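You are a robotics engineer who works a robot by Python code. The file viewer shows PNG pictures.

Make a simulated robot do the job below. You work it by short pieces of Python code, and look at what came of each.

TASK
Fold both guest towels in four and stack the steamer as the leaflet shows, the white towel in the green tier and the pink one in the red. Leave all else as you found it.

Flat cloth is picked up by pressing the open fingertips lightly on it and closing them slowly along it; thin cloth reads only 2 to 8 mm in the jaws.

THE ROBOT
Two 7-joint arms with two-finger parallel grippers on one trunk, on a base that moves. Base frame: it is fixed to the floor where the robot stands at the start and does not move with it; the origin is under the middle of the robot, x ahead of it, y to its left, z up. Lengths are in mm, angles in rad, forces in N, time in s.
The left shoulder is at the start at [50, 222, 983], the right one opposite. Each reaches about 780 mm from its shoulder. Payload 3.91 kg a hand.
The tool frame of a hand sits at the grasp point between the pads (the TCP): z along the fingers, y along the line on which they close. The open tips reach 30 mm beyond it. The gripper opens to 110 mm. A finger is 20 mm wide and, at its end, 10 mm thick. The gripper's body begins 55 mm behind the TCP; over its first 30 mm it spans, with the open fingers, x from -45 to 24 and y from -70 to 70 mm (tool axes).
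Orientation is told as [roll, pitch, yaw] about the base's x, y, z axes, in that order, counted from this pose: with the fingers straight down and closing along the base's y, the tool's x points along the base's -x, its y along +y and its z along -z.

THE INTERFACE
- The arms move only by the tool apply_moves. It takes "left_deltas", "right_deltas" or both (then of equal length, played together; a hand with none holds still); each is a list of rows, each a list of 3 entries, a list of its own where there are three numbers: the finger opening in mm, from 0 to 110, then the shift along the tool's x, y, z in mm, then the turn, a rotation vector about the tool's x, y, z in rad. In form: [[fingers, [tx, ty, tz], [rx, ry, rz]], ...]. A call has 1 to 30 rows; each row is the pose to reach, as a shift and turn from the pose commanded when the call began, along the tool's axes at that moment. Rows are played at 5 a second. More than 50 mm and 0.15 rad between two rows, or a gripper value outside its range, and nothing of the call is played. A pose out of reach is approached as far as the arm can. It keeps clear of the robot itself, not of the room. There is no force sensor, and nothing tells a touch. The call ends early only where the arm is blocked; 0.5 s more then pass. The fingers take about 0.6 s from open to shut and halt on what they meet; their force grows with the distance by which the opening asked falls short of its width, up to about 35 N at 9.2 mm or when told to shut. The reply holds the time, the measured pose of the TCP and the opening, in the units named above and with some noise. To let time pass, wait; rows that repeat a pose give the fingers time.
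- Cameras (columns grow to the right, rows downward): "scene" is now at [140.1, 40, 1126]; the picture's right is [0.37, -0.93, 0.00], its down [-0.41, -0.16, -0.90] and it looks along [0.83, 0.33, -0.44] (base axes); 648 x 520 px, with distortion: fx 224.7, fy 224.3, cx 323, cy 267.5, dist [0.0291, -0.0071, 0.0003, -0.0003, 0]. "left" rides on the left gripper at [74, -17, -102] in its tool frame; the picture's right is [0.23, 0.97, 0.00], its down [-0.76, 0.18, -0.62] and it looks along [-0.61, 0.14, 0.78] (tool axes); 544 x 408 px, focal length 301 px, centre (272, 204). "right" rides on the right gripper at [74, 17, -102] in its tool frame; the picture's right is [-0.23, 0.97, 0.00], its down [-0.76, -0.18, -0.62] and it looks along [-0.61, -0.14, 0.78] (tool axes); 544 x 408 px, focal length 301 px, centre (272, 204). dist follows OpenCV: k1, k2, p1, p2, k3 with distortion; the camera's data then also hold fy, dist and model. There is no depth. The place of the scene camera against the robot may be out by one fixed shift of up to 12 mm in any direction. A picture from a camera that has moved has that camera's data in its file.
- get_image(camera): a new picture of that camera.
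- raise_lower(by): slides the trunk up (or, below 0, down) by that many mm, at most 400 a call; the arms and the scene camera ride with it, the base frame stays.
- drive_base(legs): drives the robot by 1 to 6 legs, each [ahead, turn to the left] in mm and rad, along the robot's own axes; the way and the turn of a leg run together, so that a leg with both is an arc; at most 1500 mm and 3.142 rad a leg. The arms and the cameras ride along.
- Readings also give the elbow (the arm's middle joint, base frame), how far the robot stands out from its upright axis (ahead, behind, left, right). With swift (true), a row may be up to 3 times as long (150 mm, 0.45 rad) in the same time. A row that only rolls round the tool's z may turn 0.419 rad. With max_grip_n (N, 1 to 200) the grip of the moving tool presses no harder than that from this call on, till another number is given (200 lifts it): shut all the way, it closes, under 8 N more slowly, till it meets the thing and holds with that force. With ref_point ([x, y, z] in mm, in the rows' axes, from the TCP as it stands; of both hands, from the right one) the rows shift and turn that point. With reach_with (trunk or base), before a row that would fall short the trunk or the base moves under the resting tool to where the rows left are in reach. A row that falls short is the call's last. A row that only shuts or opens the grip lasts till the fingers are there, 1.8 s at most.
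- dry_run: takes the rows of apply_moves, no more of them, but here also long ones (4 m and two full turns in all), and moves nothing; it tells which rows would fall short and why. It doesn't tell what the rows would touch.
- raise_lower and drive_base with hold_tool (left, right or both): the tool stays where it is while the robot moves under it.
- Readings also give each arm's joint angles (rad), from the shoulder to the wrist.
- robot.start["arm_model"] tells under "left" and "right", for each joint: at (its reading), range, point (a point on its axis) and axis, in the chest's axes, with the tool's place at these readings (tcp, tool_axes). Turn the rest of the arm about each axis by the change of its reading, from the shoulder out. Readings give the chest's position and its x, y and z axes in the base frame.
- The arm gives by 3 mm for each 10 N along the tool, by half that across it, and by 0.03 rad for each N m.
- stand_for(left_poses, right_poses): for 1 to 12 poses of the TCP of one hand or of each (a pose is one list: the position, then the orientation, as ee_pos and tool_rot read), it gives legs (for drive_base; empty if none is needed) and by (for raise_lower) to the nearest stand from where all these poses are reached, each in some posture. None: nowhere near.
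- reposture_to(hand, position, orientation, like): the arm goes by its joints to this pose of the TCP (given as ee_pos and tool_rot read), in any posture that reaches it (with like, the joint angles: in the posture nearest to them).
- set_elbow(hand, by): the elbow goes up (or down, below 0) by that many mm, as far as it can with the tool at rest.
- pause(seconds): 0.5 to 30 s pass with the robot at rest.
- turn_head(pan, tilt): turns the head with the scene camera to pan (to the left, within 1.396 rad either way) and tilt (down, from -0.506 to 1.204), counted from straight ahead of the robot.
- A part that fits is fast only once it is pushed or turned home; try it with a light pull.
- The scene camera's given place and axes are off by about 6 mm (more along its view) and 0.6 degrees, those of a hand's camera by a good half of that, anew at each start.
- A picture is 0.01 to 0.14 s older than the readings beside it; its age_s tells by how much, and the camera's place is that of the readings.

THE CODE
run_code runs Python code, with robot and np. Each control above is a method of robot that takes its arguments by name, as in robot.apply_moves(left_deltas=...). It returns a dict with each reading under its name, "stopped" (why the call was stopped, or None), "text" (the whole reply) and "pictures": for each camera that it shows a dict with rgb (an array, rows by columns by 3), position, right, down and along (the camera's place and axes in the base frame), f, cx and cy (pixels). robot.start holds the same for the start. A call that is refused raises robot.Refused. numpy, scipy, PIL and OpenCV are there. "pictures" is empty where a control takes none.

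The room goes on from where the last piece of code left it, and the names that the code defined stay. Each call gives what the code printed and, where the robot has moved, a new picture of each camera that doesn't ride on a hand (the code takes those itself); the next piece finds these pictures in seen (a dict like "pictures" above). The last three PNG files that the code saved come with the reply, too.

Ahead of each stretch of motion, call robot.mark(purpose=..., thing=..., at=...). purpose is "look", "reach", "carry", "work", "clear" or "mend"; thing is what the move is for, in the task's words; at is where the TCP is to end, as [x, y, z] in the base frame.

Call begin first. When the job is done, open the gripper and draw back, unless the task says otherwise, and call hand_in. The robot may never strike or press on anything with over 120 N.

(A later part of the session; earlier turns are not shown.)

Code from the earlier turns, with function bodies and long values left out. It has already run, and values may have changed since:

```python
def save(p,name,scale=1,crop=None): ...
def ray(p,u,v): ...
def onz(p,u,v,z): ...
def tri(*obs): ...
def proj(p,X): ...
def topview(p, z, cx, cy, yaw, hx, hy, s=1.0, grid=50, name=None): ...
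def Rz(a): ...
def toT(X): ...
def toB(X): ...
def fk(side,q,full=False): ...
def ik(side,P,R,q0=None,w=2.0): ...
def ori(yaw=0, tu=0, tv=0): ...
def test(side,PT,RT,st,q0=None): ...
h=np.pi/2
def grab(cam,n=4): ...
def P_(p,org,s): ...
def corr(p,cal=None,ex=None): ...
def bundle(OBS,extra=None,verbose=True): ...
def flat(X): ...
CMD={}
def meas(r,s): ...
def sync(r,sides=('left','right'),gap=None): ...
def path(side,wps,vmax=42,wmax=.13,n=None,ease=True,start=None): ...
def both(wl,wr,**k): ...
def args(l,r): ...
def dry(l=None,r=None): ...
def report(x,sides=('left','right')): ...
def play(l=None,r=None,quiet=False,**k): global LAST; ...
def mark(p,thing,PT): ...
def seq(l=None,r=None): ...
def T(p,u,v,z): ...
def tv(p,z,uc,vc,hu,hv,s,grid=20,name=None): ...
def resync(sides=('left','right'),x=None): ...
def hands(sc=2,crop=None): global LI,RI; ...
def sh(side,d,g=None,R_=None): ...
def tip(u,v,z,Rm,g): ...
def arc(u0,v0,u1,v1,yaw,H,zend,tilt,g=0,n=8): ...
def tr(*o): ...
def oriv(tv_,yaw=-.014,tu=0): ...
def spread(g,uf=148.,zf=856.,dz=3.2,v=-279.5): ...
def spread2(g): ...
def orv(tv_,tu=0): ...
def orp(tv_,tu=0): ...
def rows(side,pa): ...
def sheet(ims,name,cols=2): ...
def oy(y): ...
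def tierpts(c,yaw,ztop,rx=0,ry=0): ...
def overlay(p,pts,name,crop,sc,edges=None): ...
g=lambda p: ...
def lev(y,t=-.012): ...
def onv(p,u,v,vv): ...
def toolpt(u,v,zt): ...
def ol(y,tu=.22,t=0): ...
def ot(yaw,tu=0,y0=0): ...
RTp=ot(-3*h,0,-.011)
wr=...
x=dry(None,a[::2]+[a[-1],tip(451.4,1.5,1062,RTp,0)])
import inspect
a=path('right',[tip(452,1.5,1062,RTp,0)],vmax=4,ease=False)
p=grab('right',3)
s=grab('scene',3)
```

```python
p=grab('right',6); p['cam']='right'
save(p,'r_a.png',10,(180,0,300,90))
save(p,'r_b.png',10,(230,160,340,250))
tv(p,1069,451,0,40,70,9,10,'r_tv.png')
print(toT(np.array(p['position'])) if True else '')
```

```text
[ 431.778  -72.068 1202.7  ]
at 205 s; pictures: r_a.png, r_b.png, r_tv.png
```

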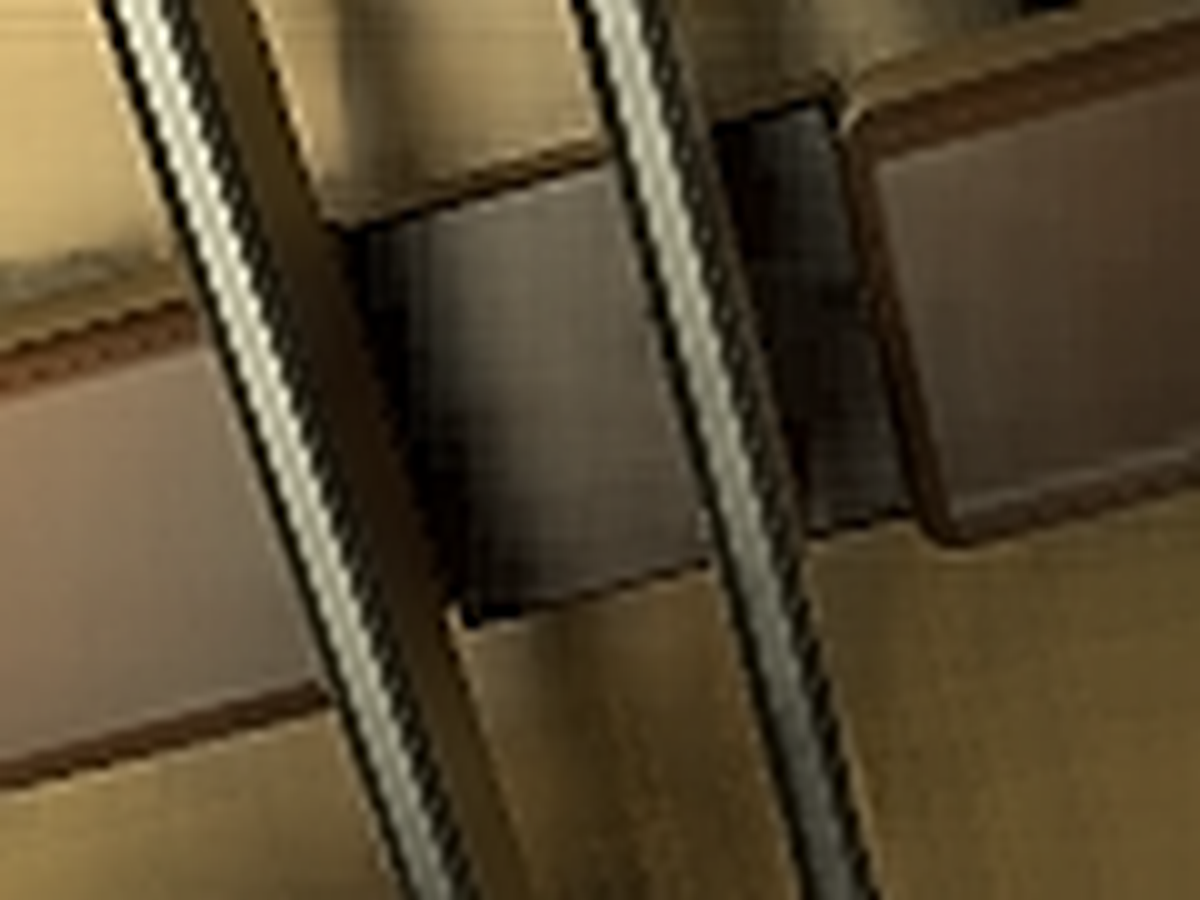

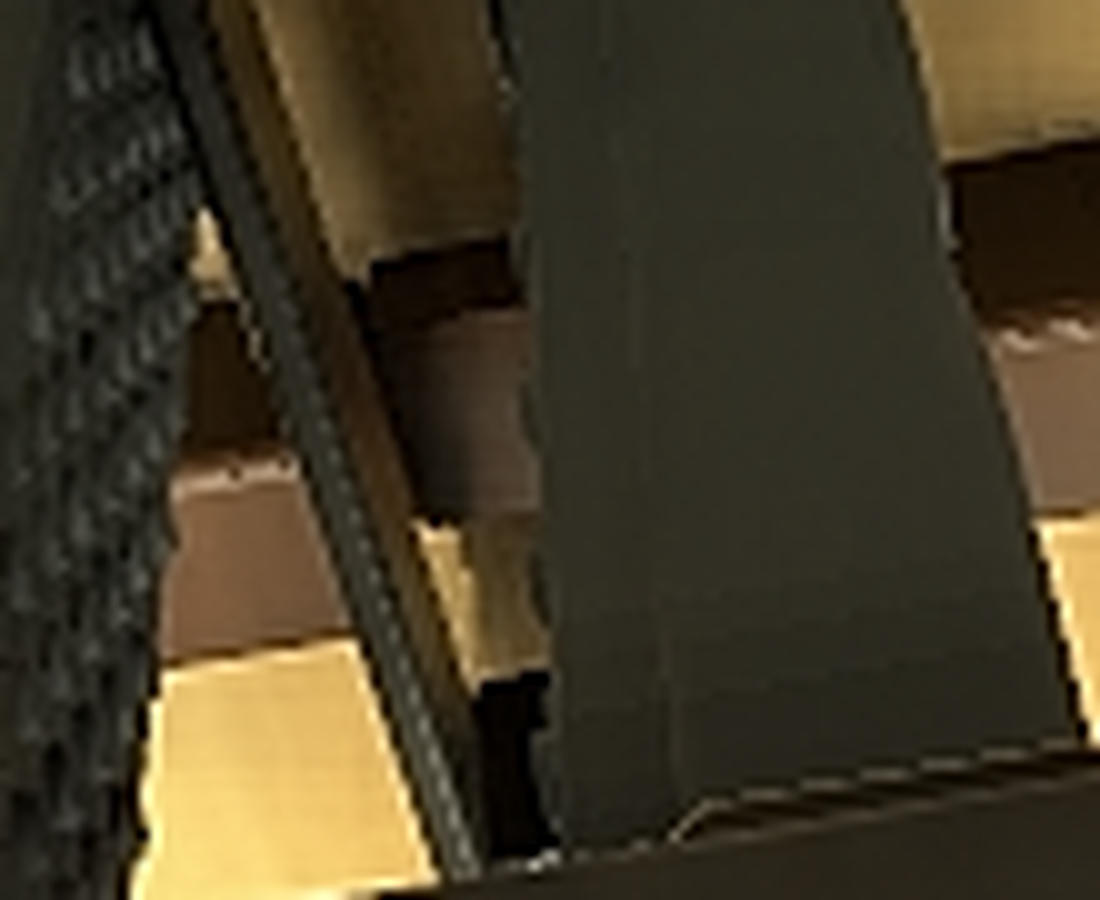

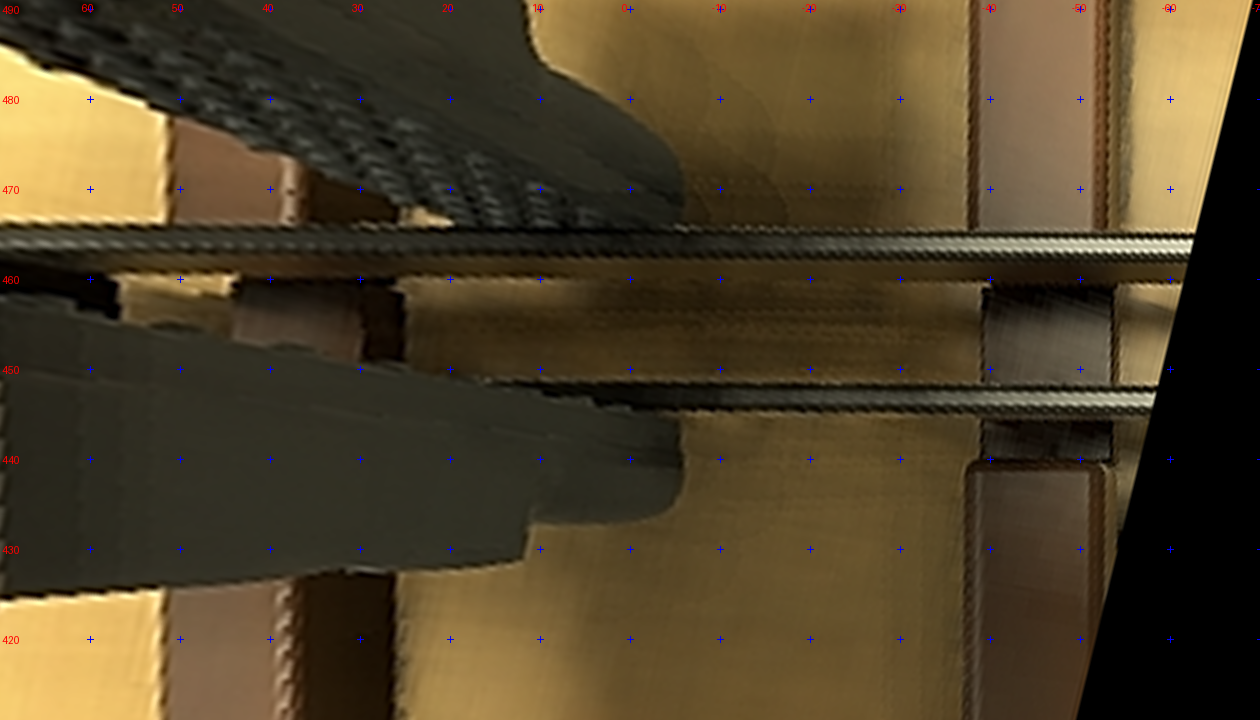

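```python
mark('mend','tongs',np.array([449.1,1.5,1092.5]))
a=path('right',[tip(451.5,1.5,1075.5,RTp,0),tip(449.1,1.5,1076,RTp,0),tip(449.1,1.5,1072,RTp,0),tip(449.1,1.5,1062.5,RTp,0)],vmax=4,ease=False)
print(len(a)); 
for x in a: print(np.round(x[0],1))
```

```text
8
[ 452.     1.5 1095.7]
[ 451.9    1.5 1099.4]
[ 451.8    1.5 1103.1]
[ 450.3    1.5 1105.8]
[ 449.1    1.5 1103.6]
[ 449.1    1.5 1099.9]
[ 449.1    1.5 1096.2]
[ 449.1    1.5 1092.5]
at 205 s; pictures: none, as the robot has not moved
```

```python
a=[tip(u,1.5,z-30,RTp,0) for u,z in [(452,1100),(451.3,1105.5),(449.2,1106.5),(449.1,1104.5),(449.1,1100.5),(449.1,1096.5),(449.1,1092.5)]]
print(dry(None,a)['text'][:60])
r=play(None,a)
p=grab('right',4); p['cam']='right'
save(p,'r_now.png',2)
tv(p,1069,451,0,40,70,9,10,'r_tv.png')
s=grab('scene',3); s['cam']='scene'
save(s,'s_now.png',8,(255,130,395,270))
```

```text
every row is in reach
every row is in reach
right at [ 449.6    1.  1092.8] err [ 0.5 -0.5  0.3] rot [ 0.004 -0.001 -0.001] gap 17.0 q [ 1.81  0.91 -1.64  1.15 -1.48  1.74  2.42] elb [ 245. -199. 1233.]
t 206.5 stopped None chest [-205.5   32.7 1186.8]
at 206 s; pictures: scene, r_now.png, r_tv.png, s_now.png
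```

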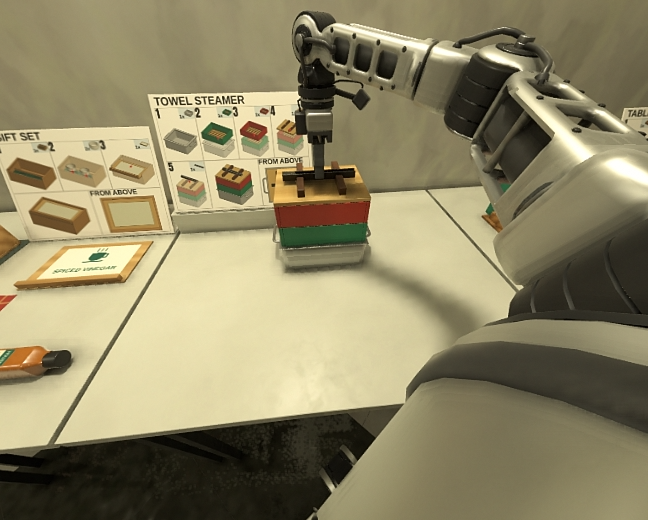

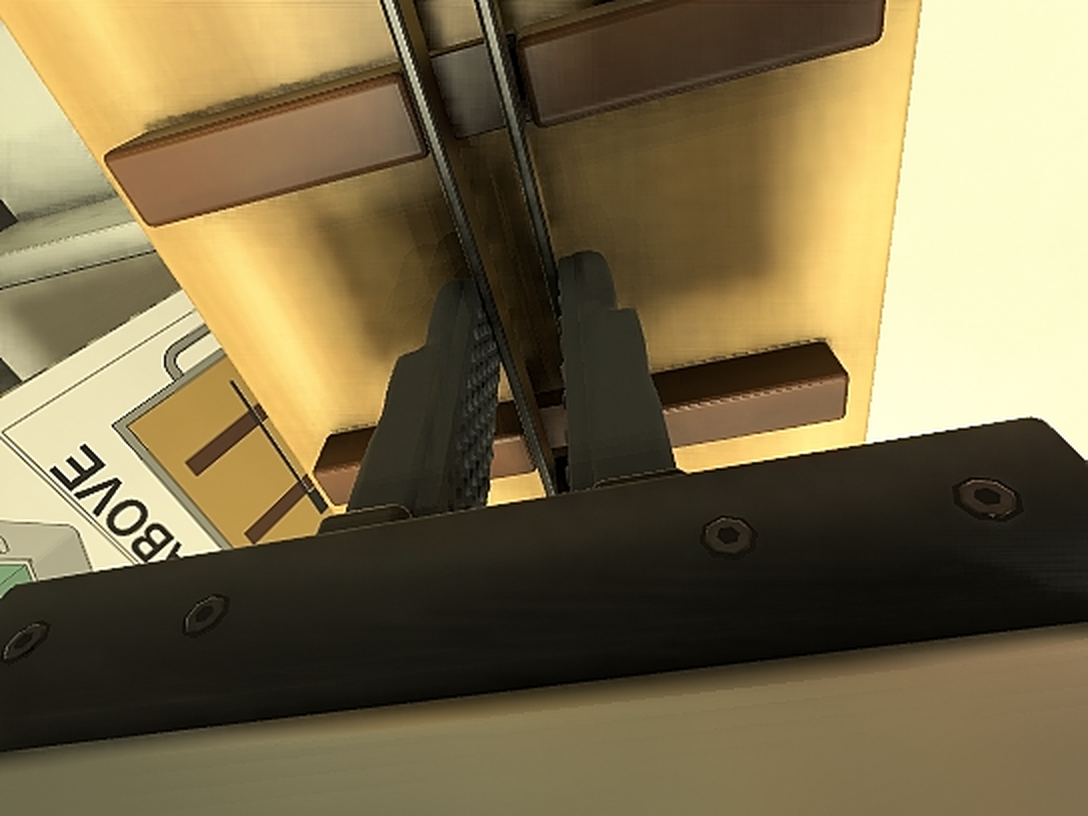

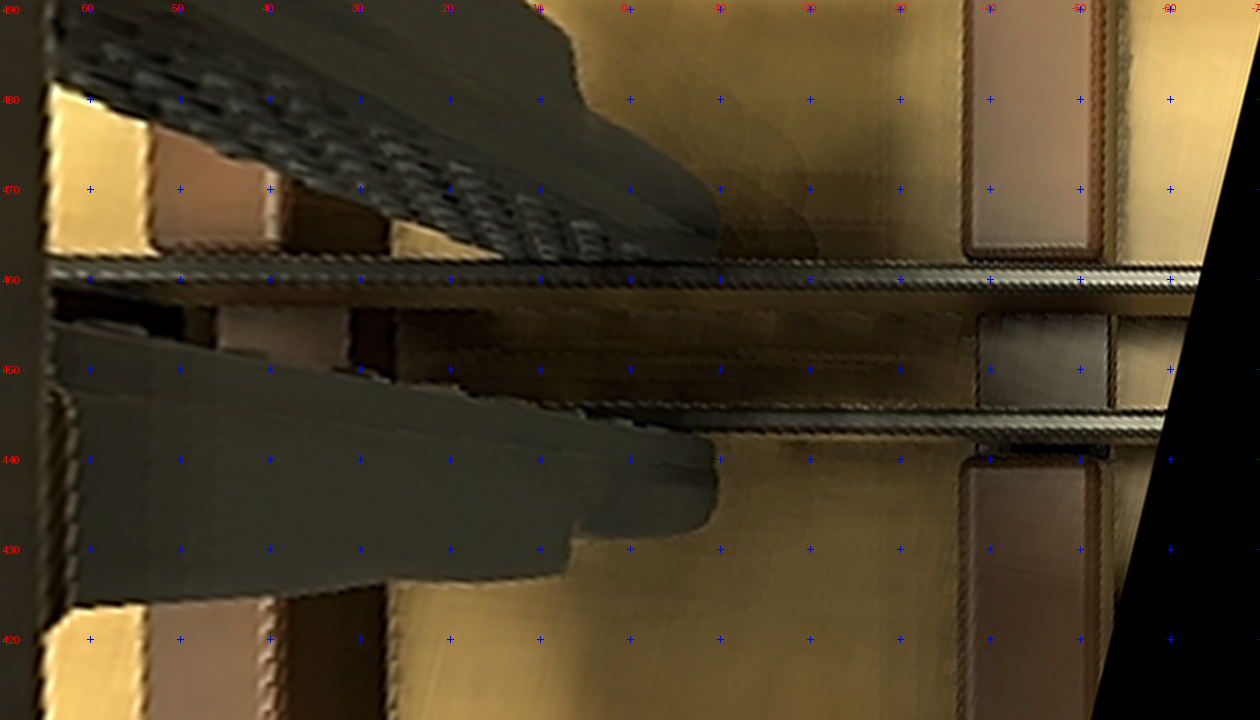

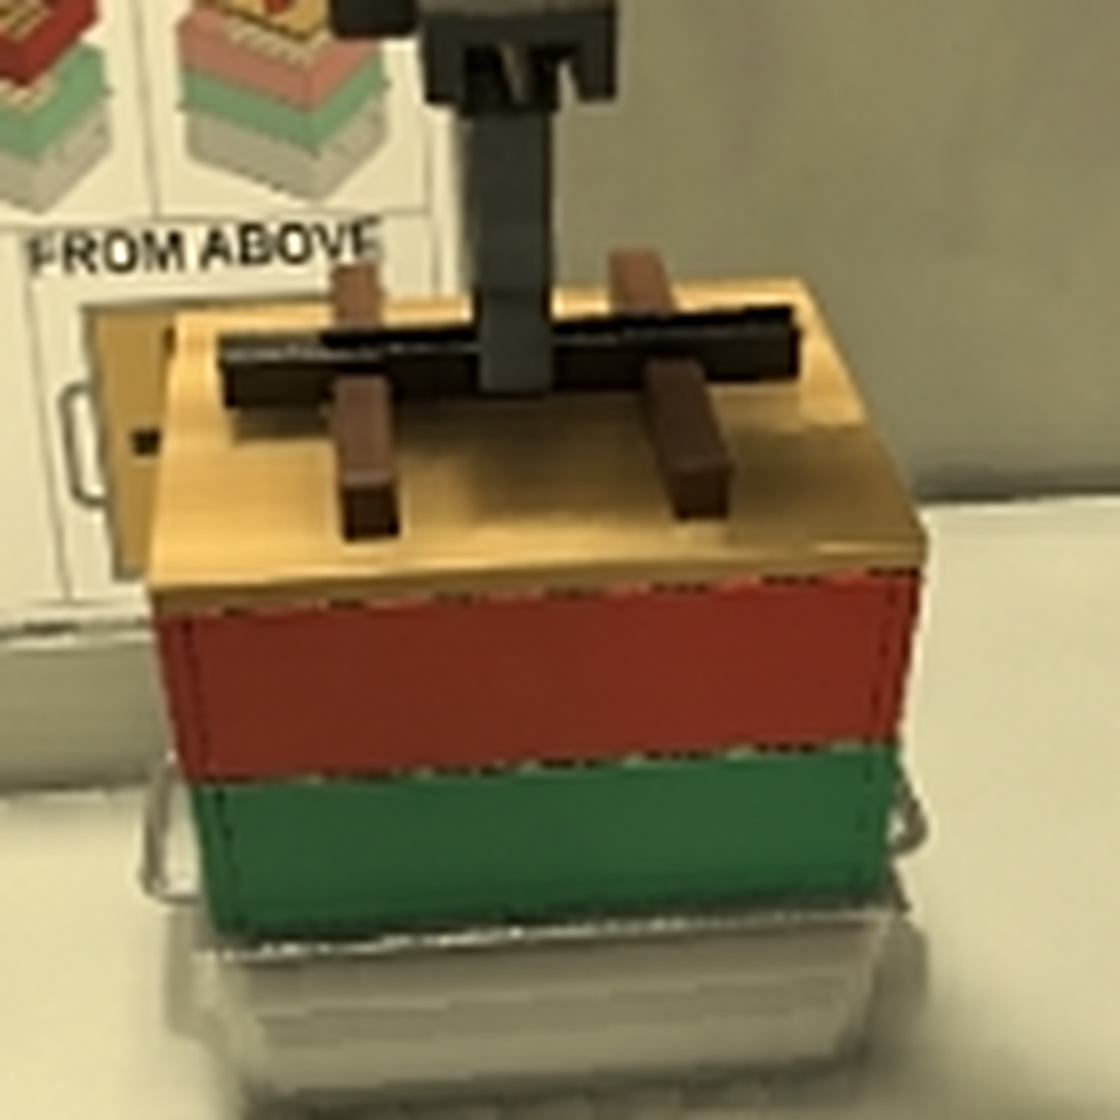

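```python
mark('clear','tongs',np.array([290,-110,1160.]))
a=[tip(449.1,1.5,1062.2,RTp,36)]
a+=path('right',[tip(449.1,1.5,1105,RTp,40),tip(415,-20,1128,RTp,50),tip(290,-110,1130,RTp,55)],vmax=35,start=a[-1])
print(len(a)); 
for x in a: print(np.round(x[0],1),round(float(x[2]),1))
print(dry(None,a)['text'][:300])
```

```text
10
[ 449.1    1.5 1092.2] 36.0
[ 449.1    1.5 1107.6] 37.2
[ 448.5    1.1 1138.2] 41.0
[ 427.2  -12.1 1154.9] 47.1
[ 401.8  -28.8 1158.5] 50.6
[ 376.5  -46.2 1159.2] 51.6
[ 351.5  -63.9 1159.6] 52.6
[ 326.7  -82.1 1159.9] 53.6
[ 302.2 -100.6 1160. ] 54.5
[ 290. -110. 1160.] 55.0
every row is in reach
every row is in reach
at 206 s; pictures: scene
```

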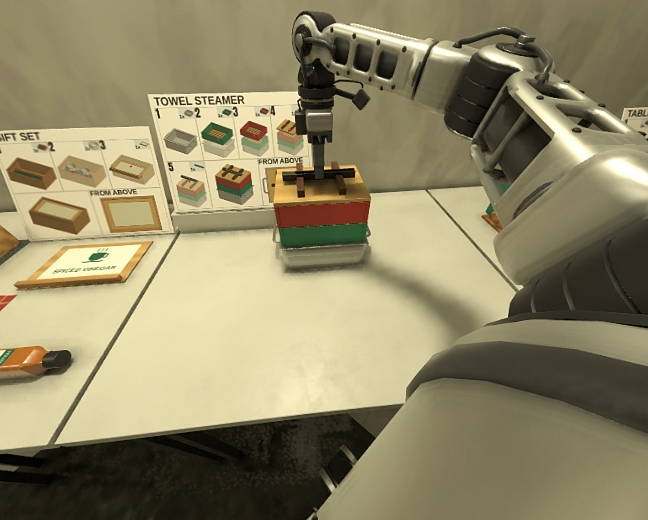

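```python
a0=[sh('right',np.zeros(3),36)]
print(a0[0][0],a0[0][2])
a=a0+path('right',[tip(449.1,1.5,1105,RTp,40),tip(415,-20,1128,RTp,50),tip(290,-110,1130,RTp,55)],vmax=35,start=a0[-1])
r=play(None,a)
p=grab('right',4); p['cam']='right'
save(p,'r_now.png',2)
s=grab('scene',5); s['cam']='scene'
save(s,'s_now.png',8,(255,130,395,270))
save(s,'s_leaf.png',7,(145,85,315,220))
```

```text
[ 449.1    1.5 1092.5] 36
right at [ 288.8 -110.6 1159.1] err [-1.2 -0.6 -0.9] rot [ 0.005 -0.003 -0.001] gap 54.4 q [ 2.24  1.44 -1.72  1.93 -1.29  2.01  2.72] elb [ 165. -335. 1222.]
t 209.3 stopped None chest [-205.4   32.9 1186.4]
at 209 s; pictures: scene, r_now.png, s_now.png, s_leaf.png
```

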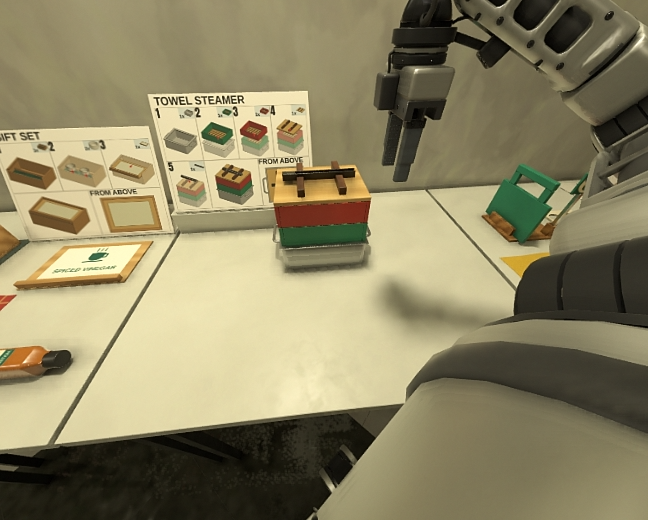

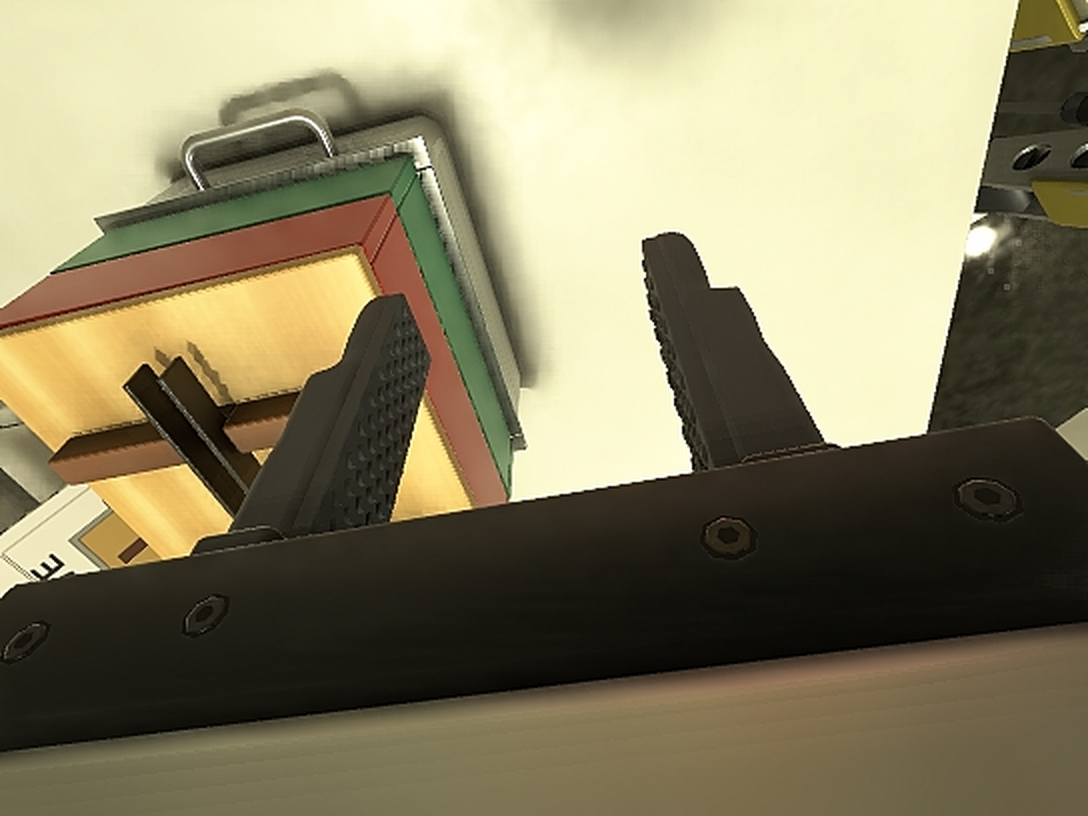

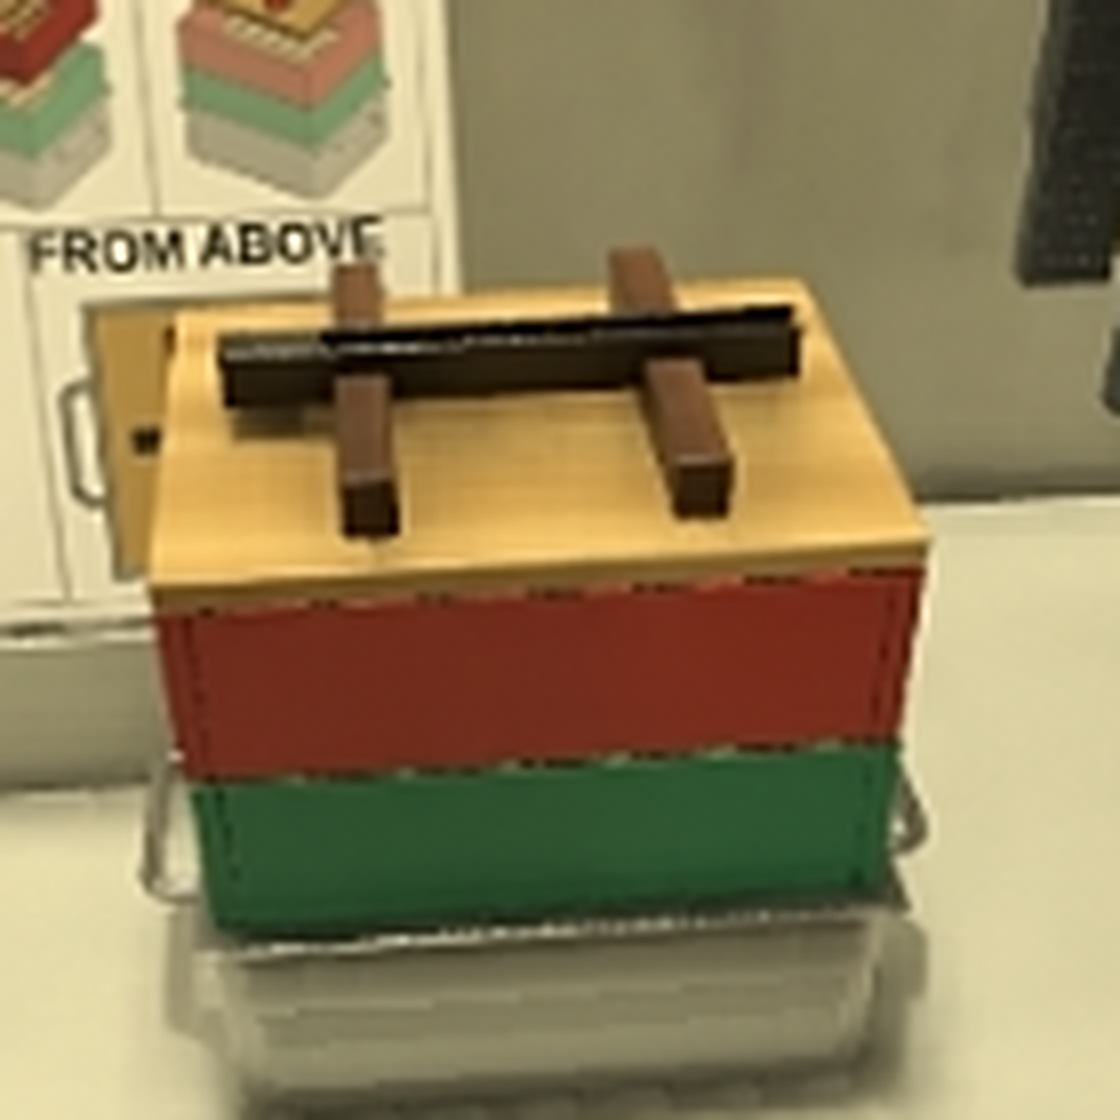

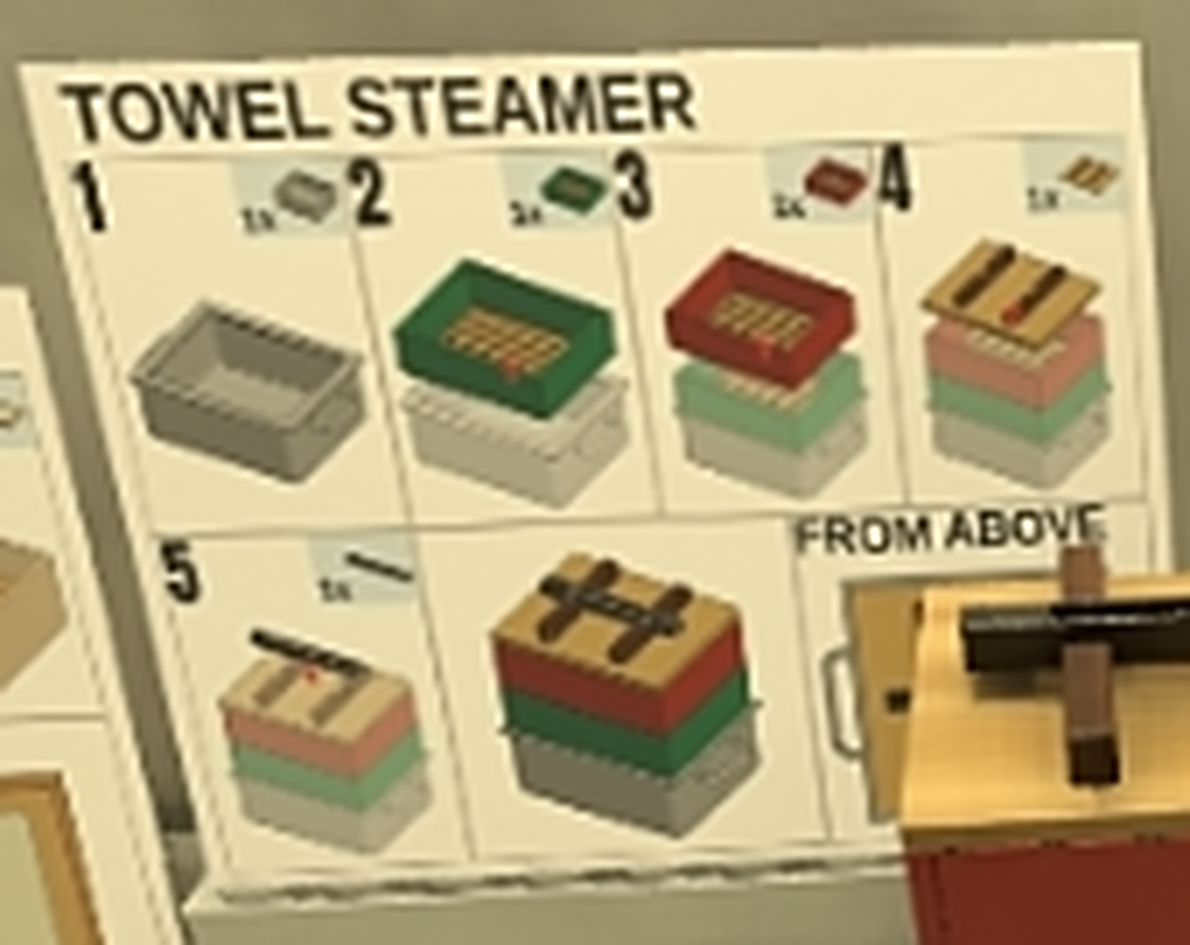

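Request:
hand_in()

```text
Handed in.
```

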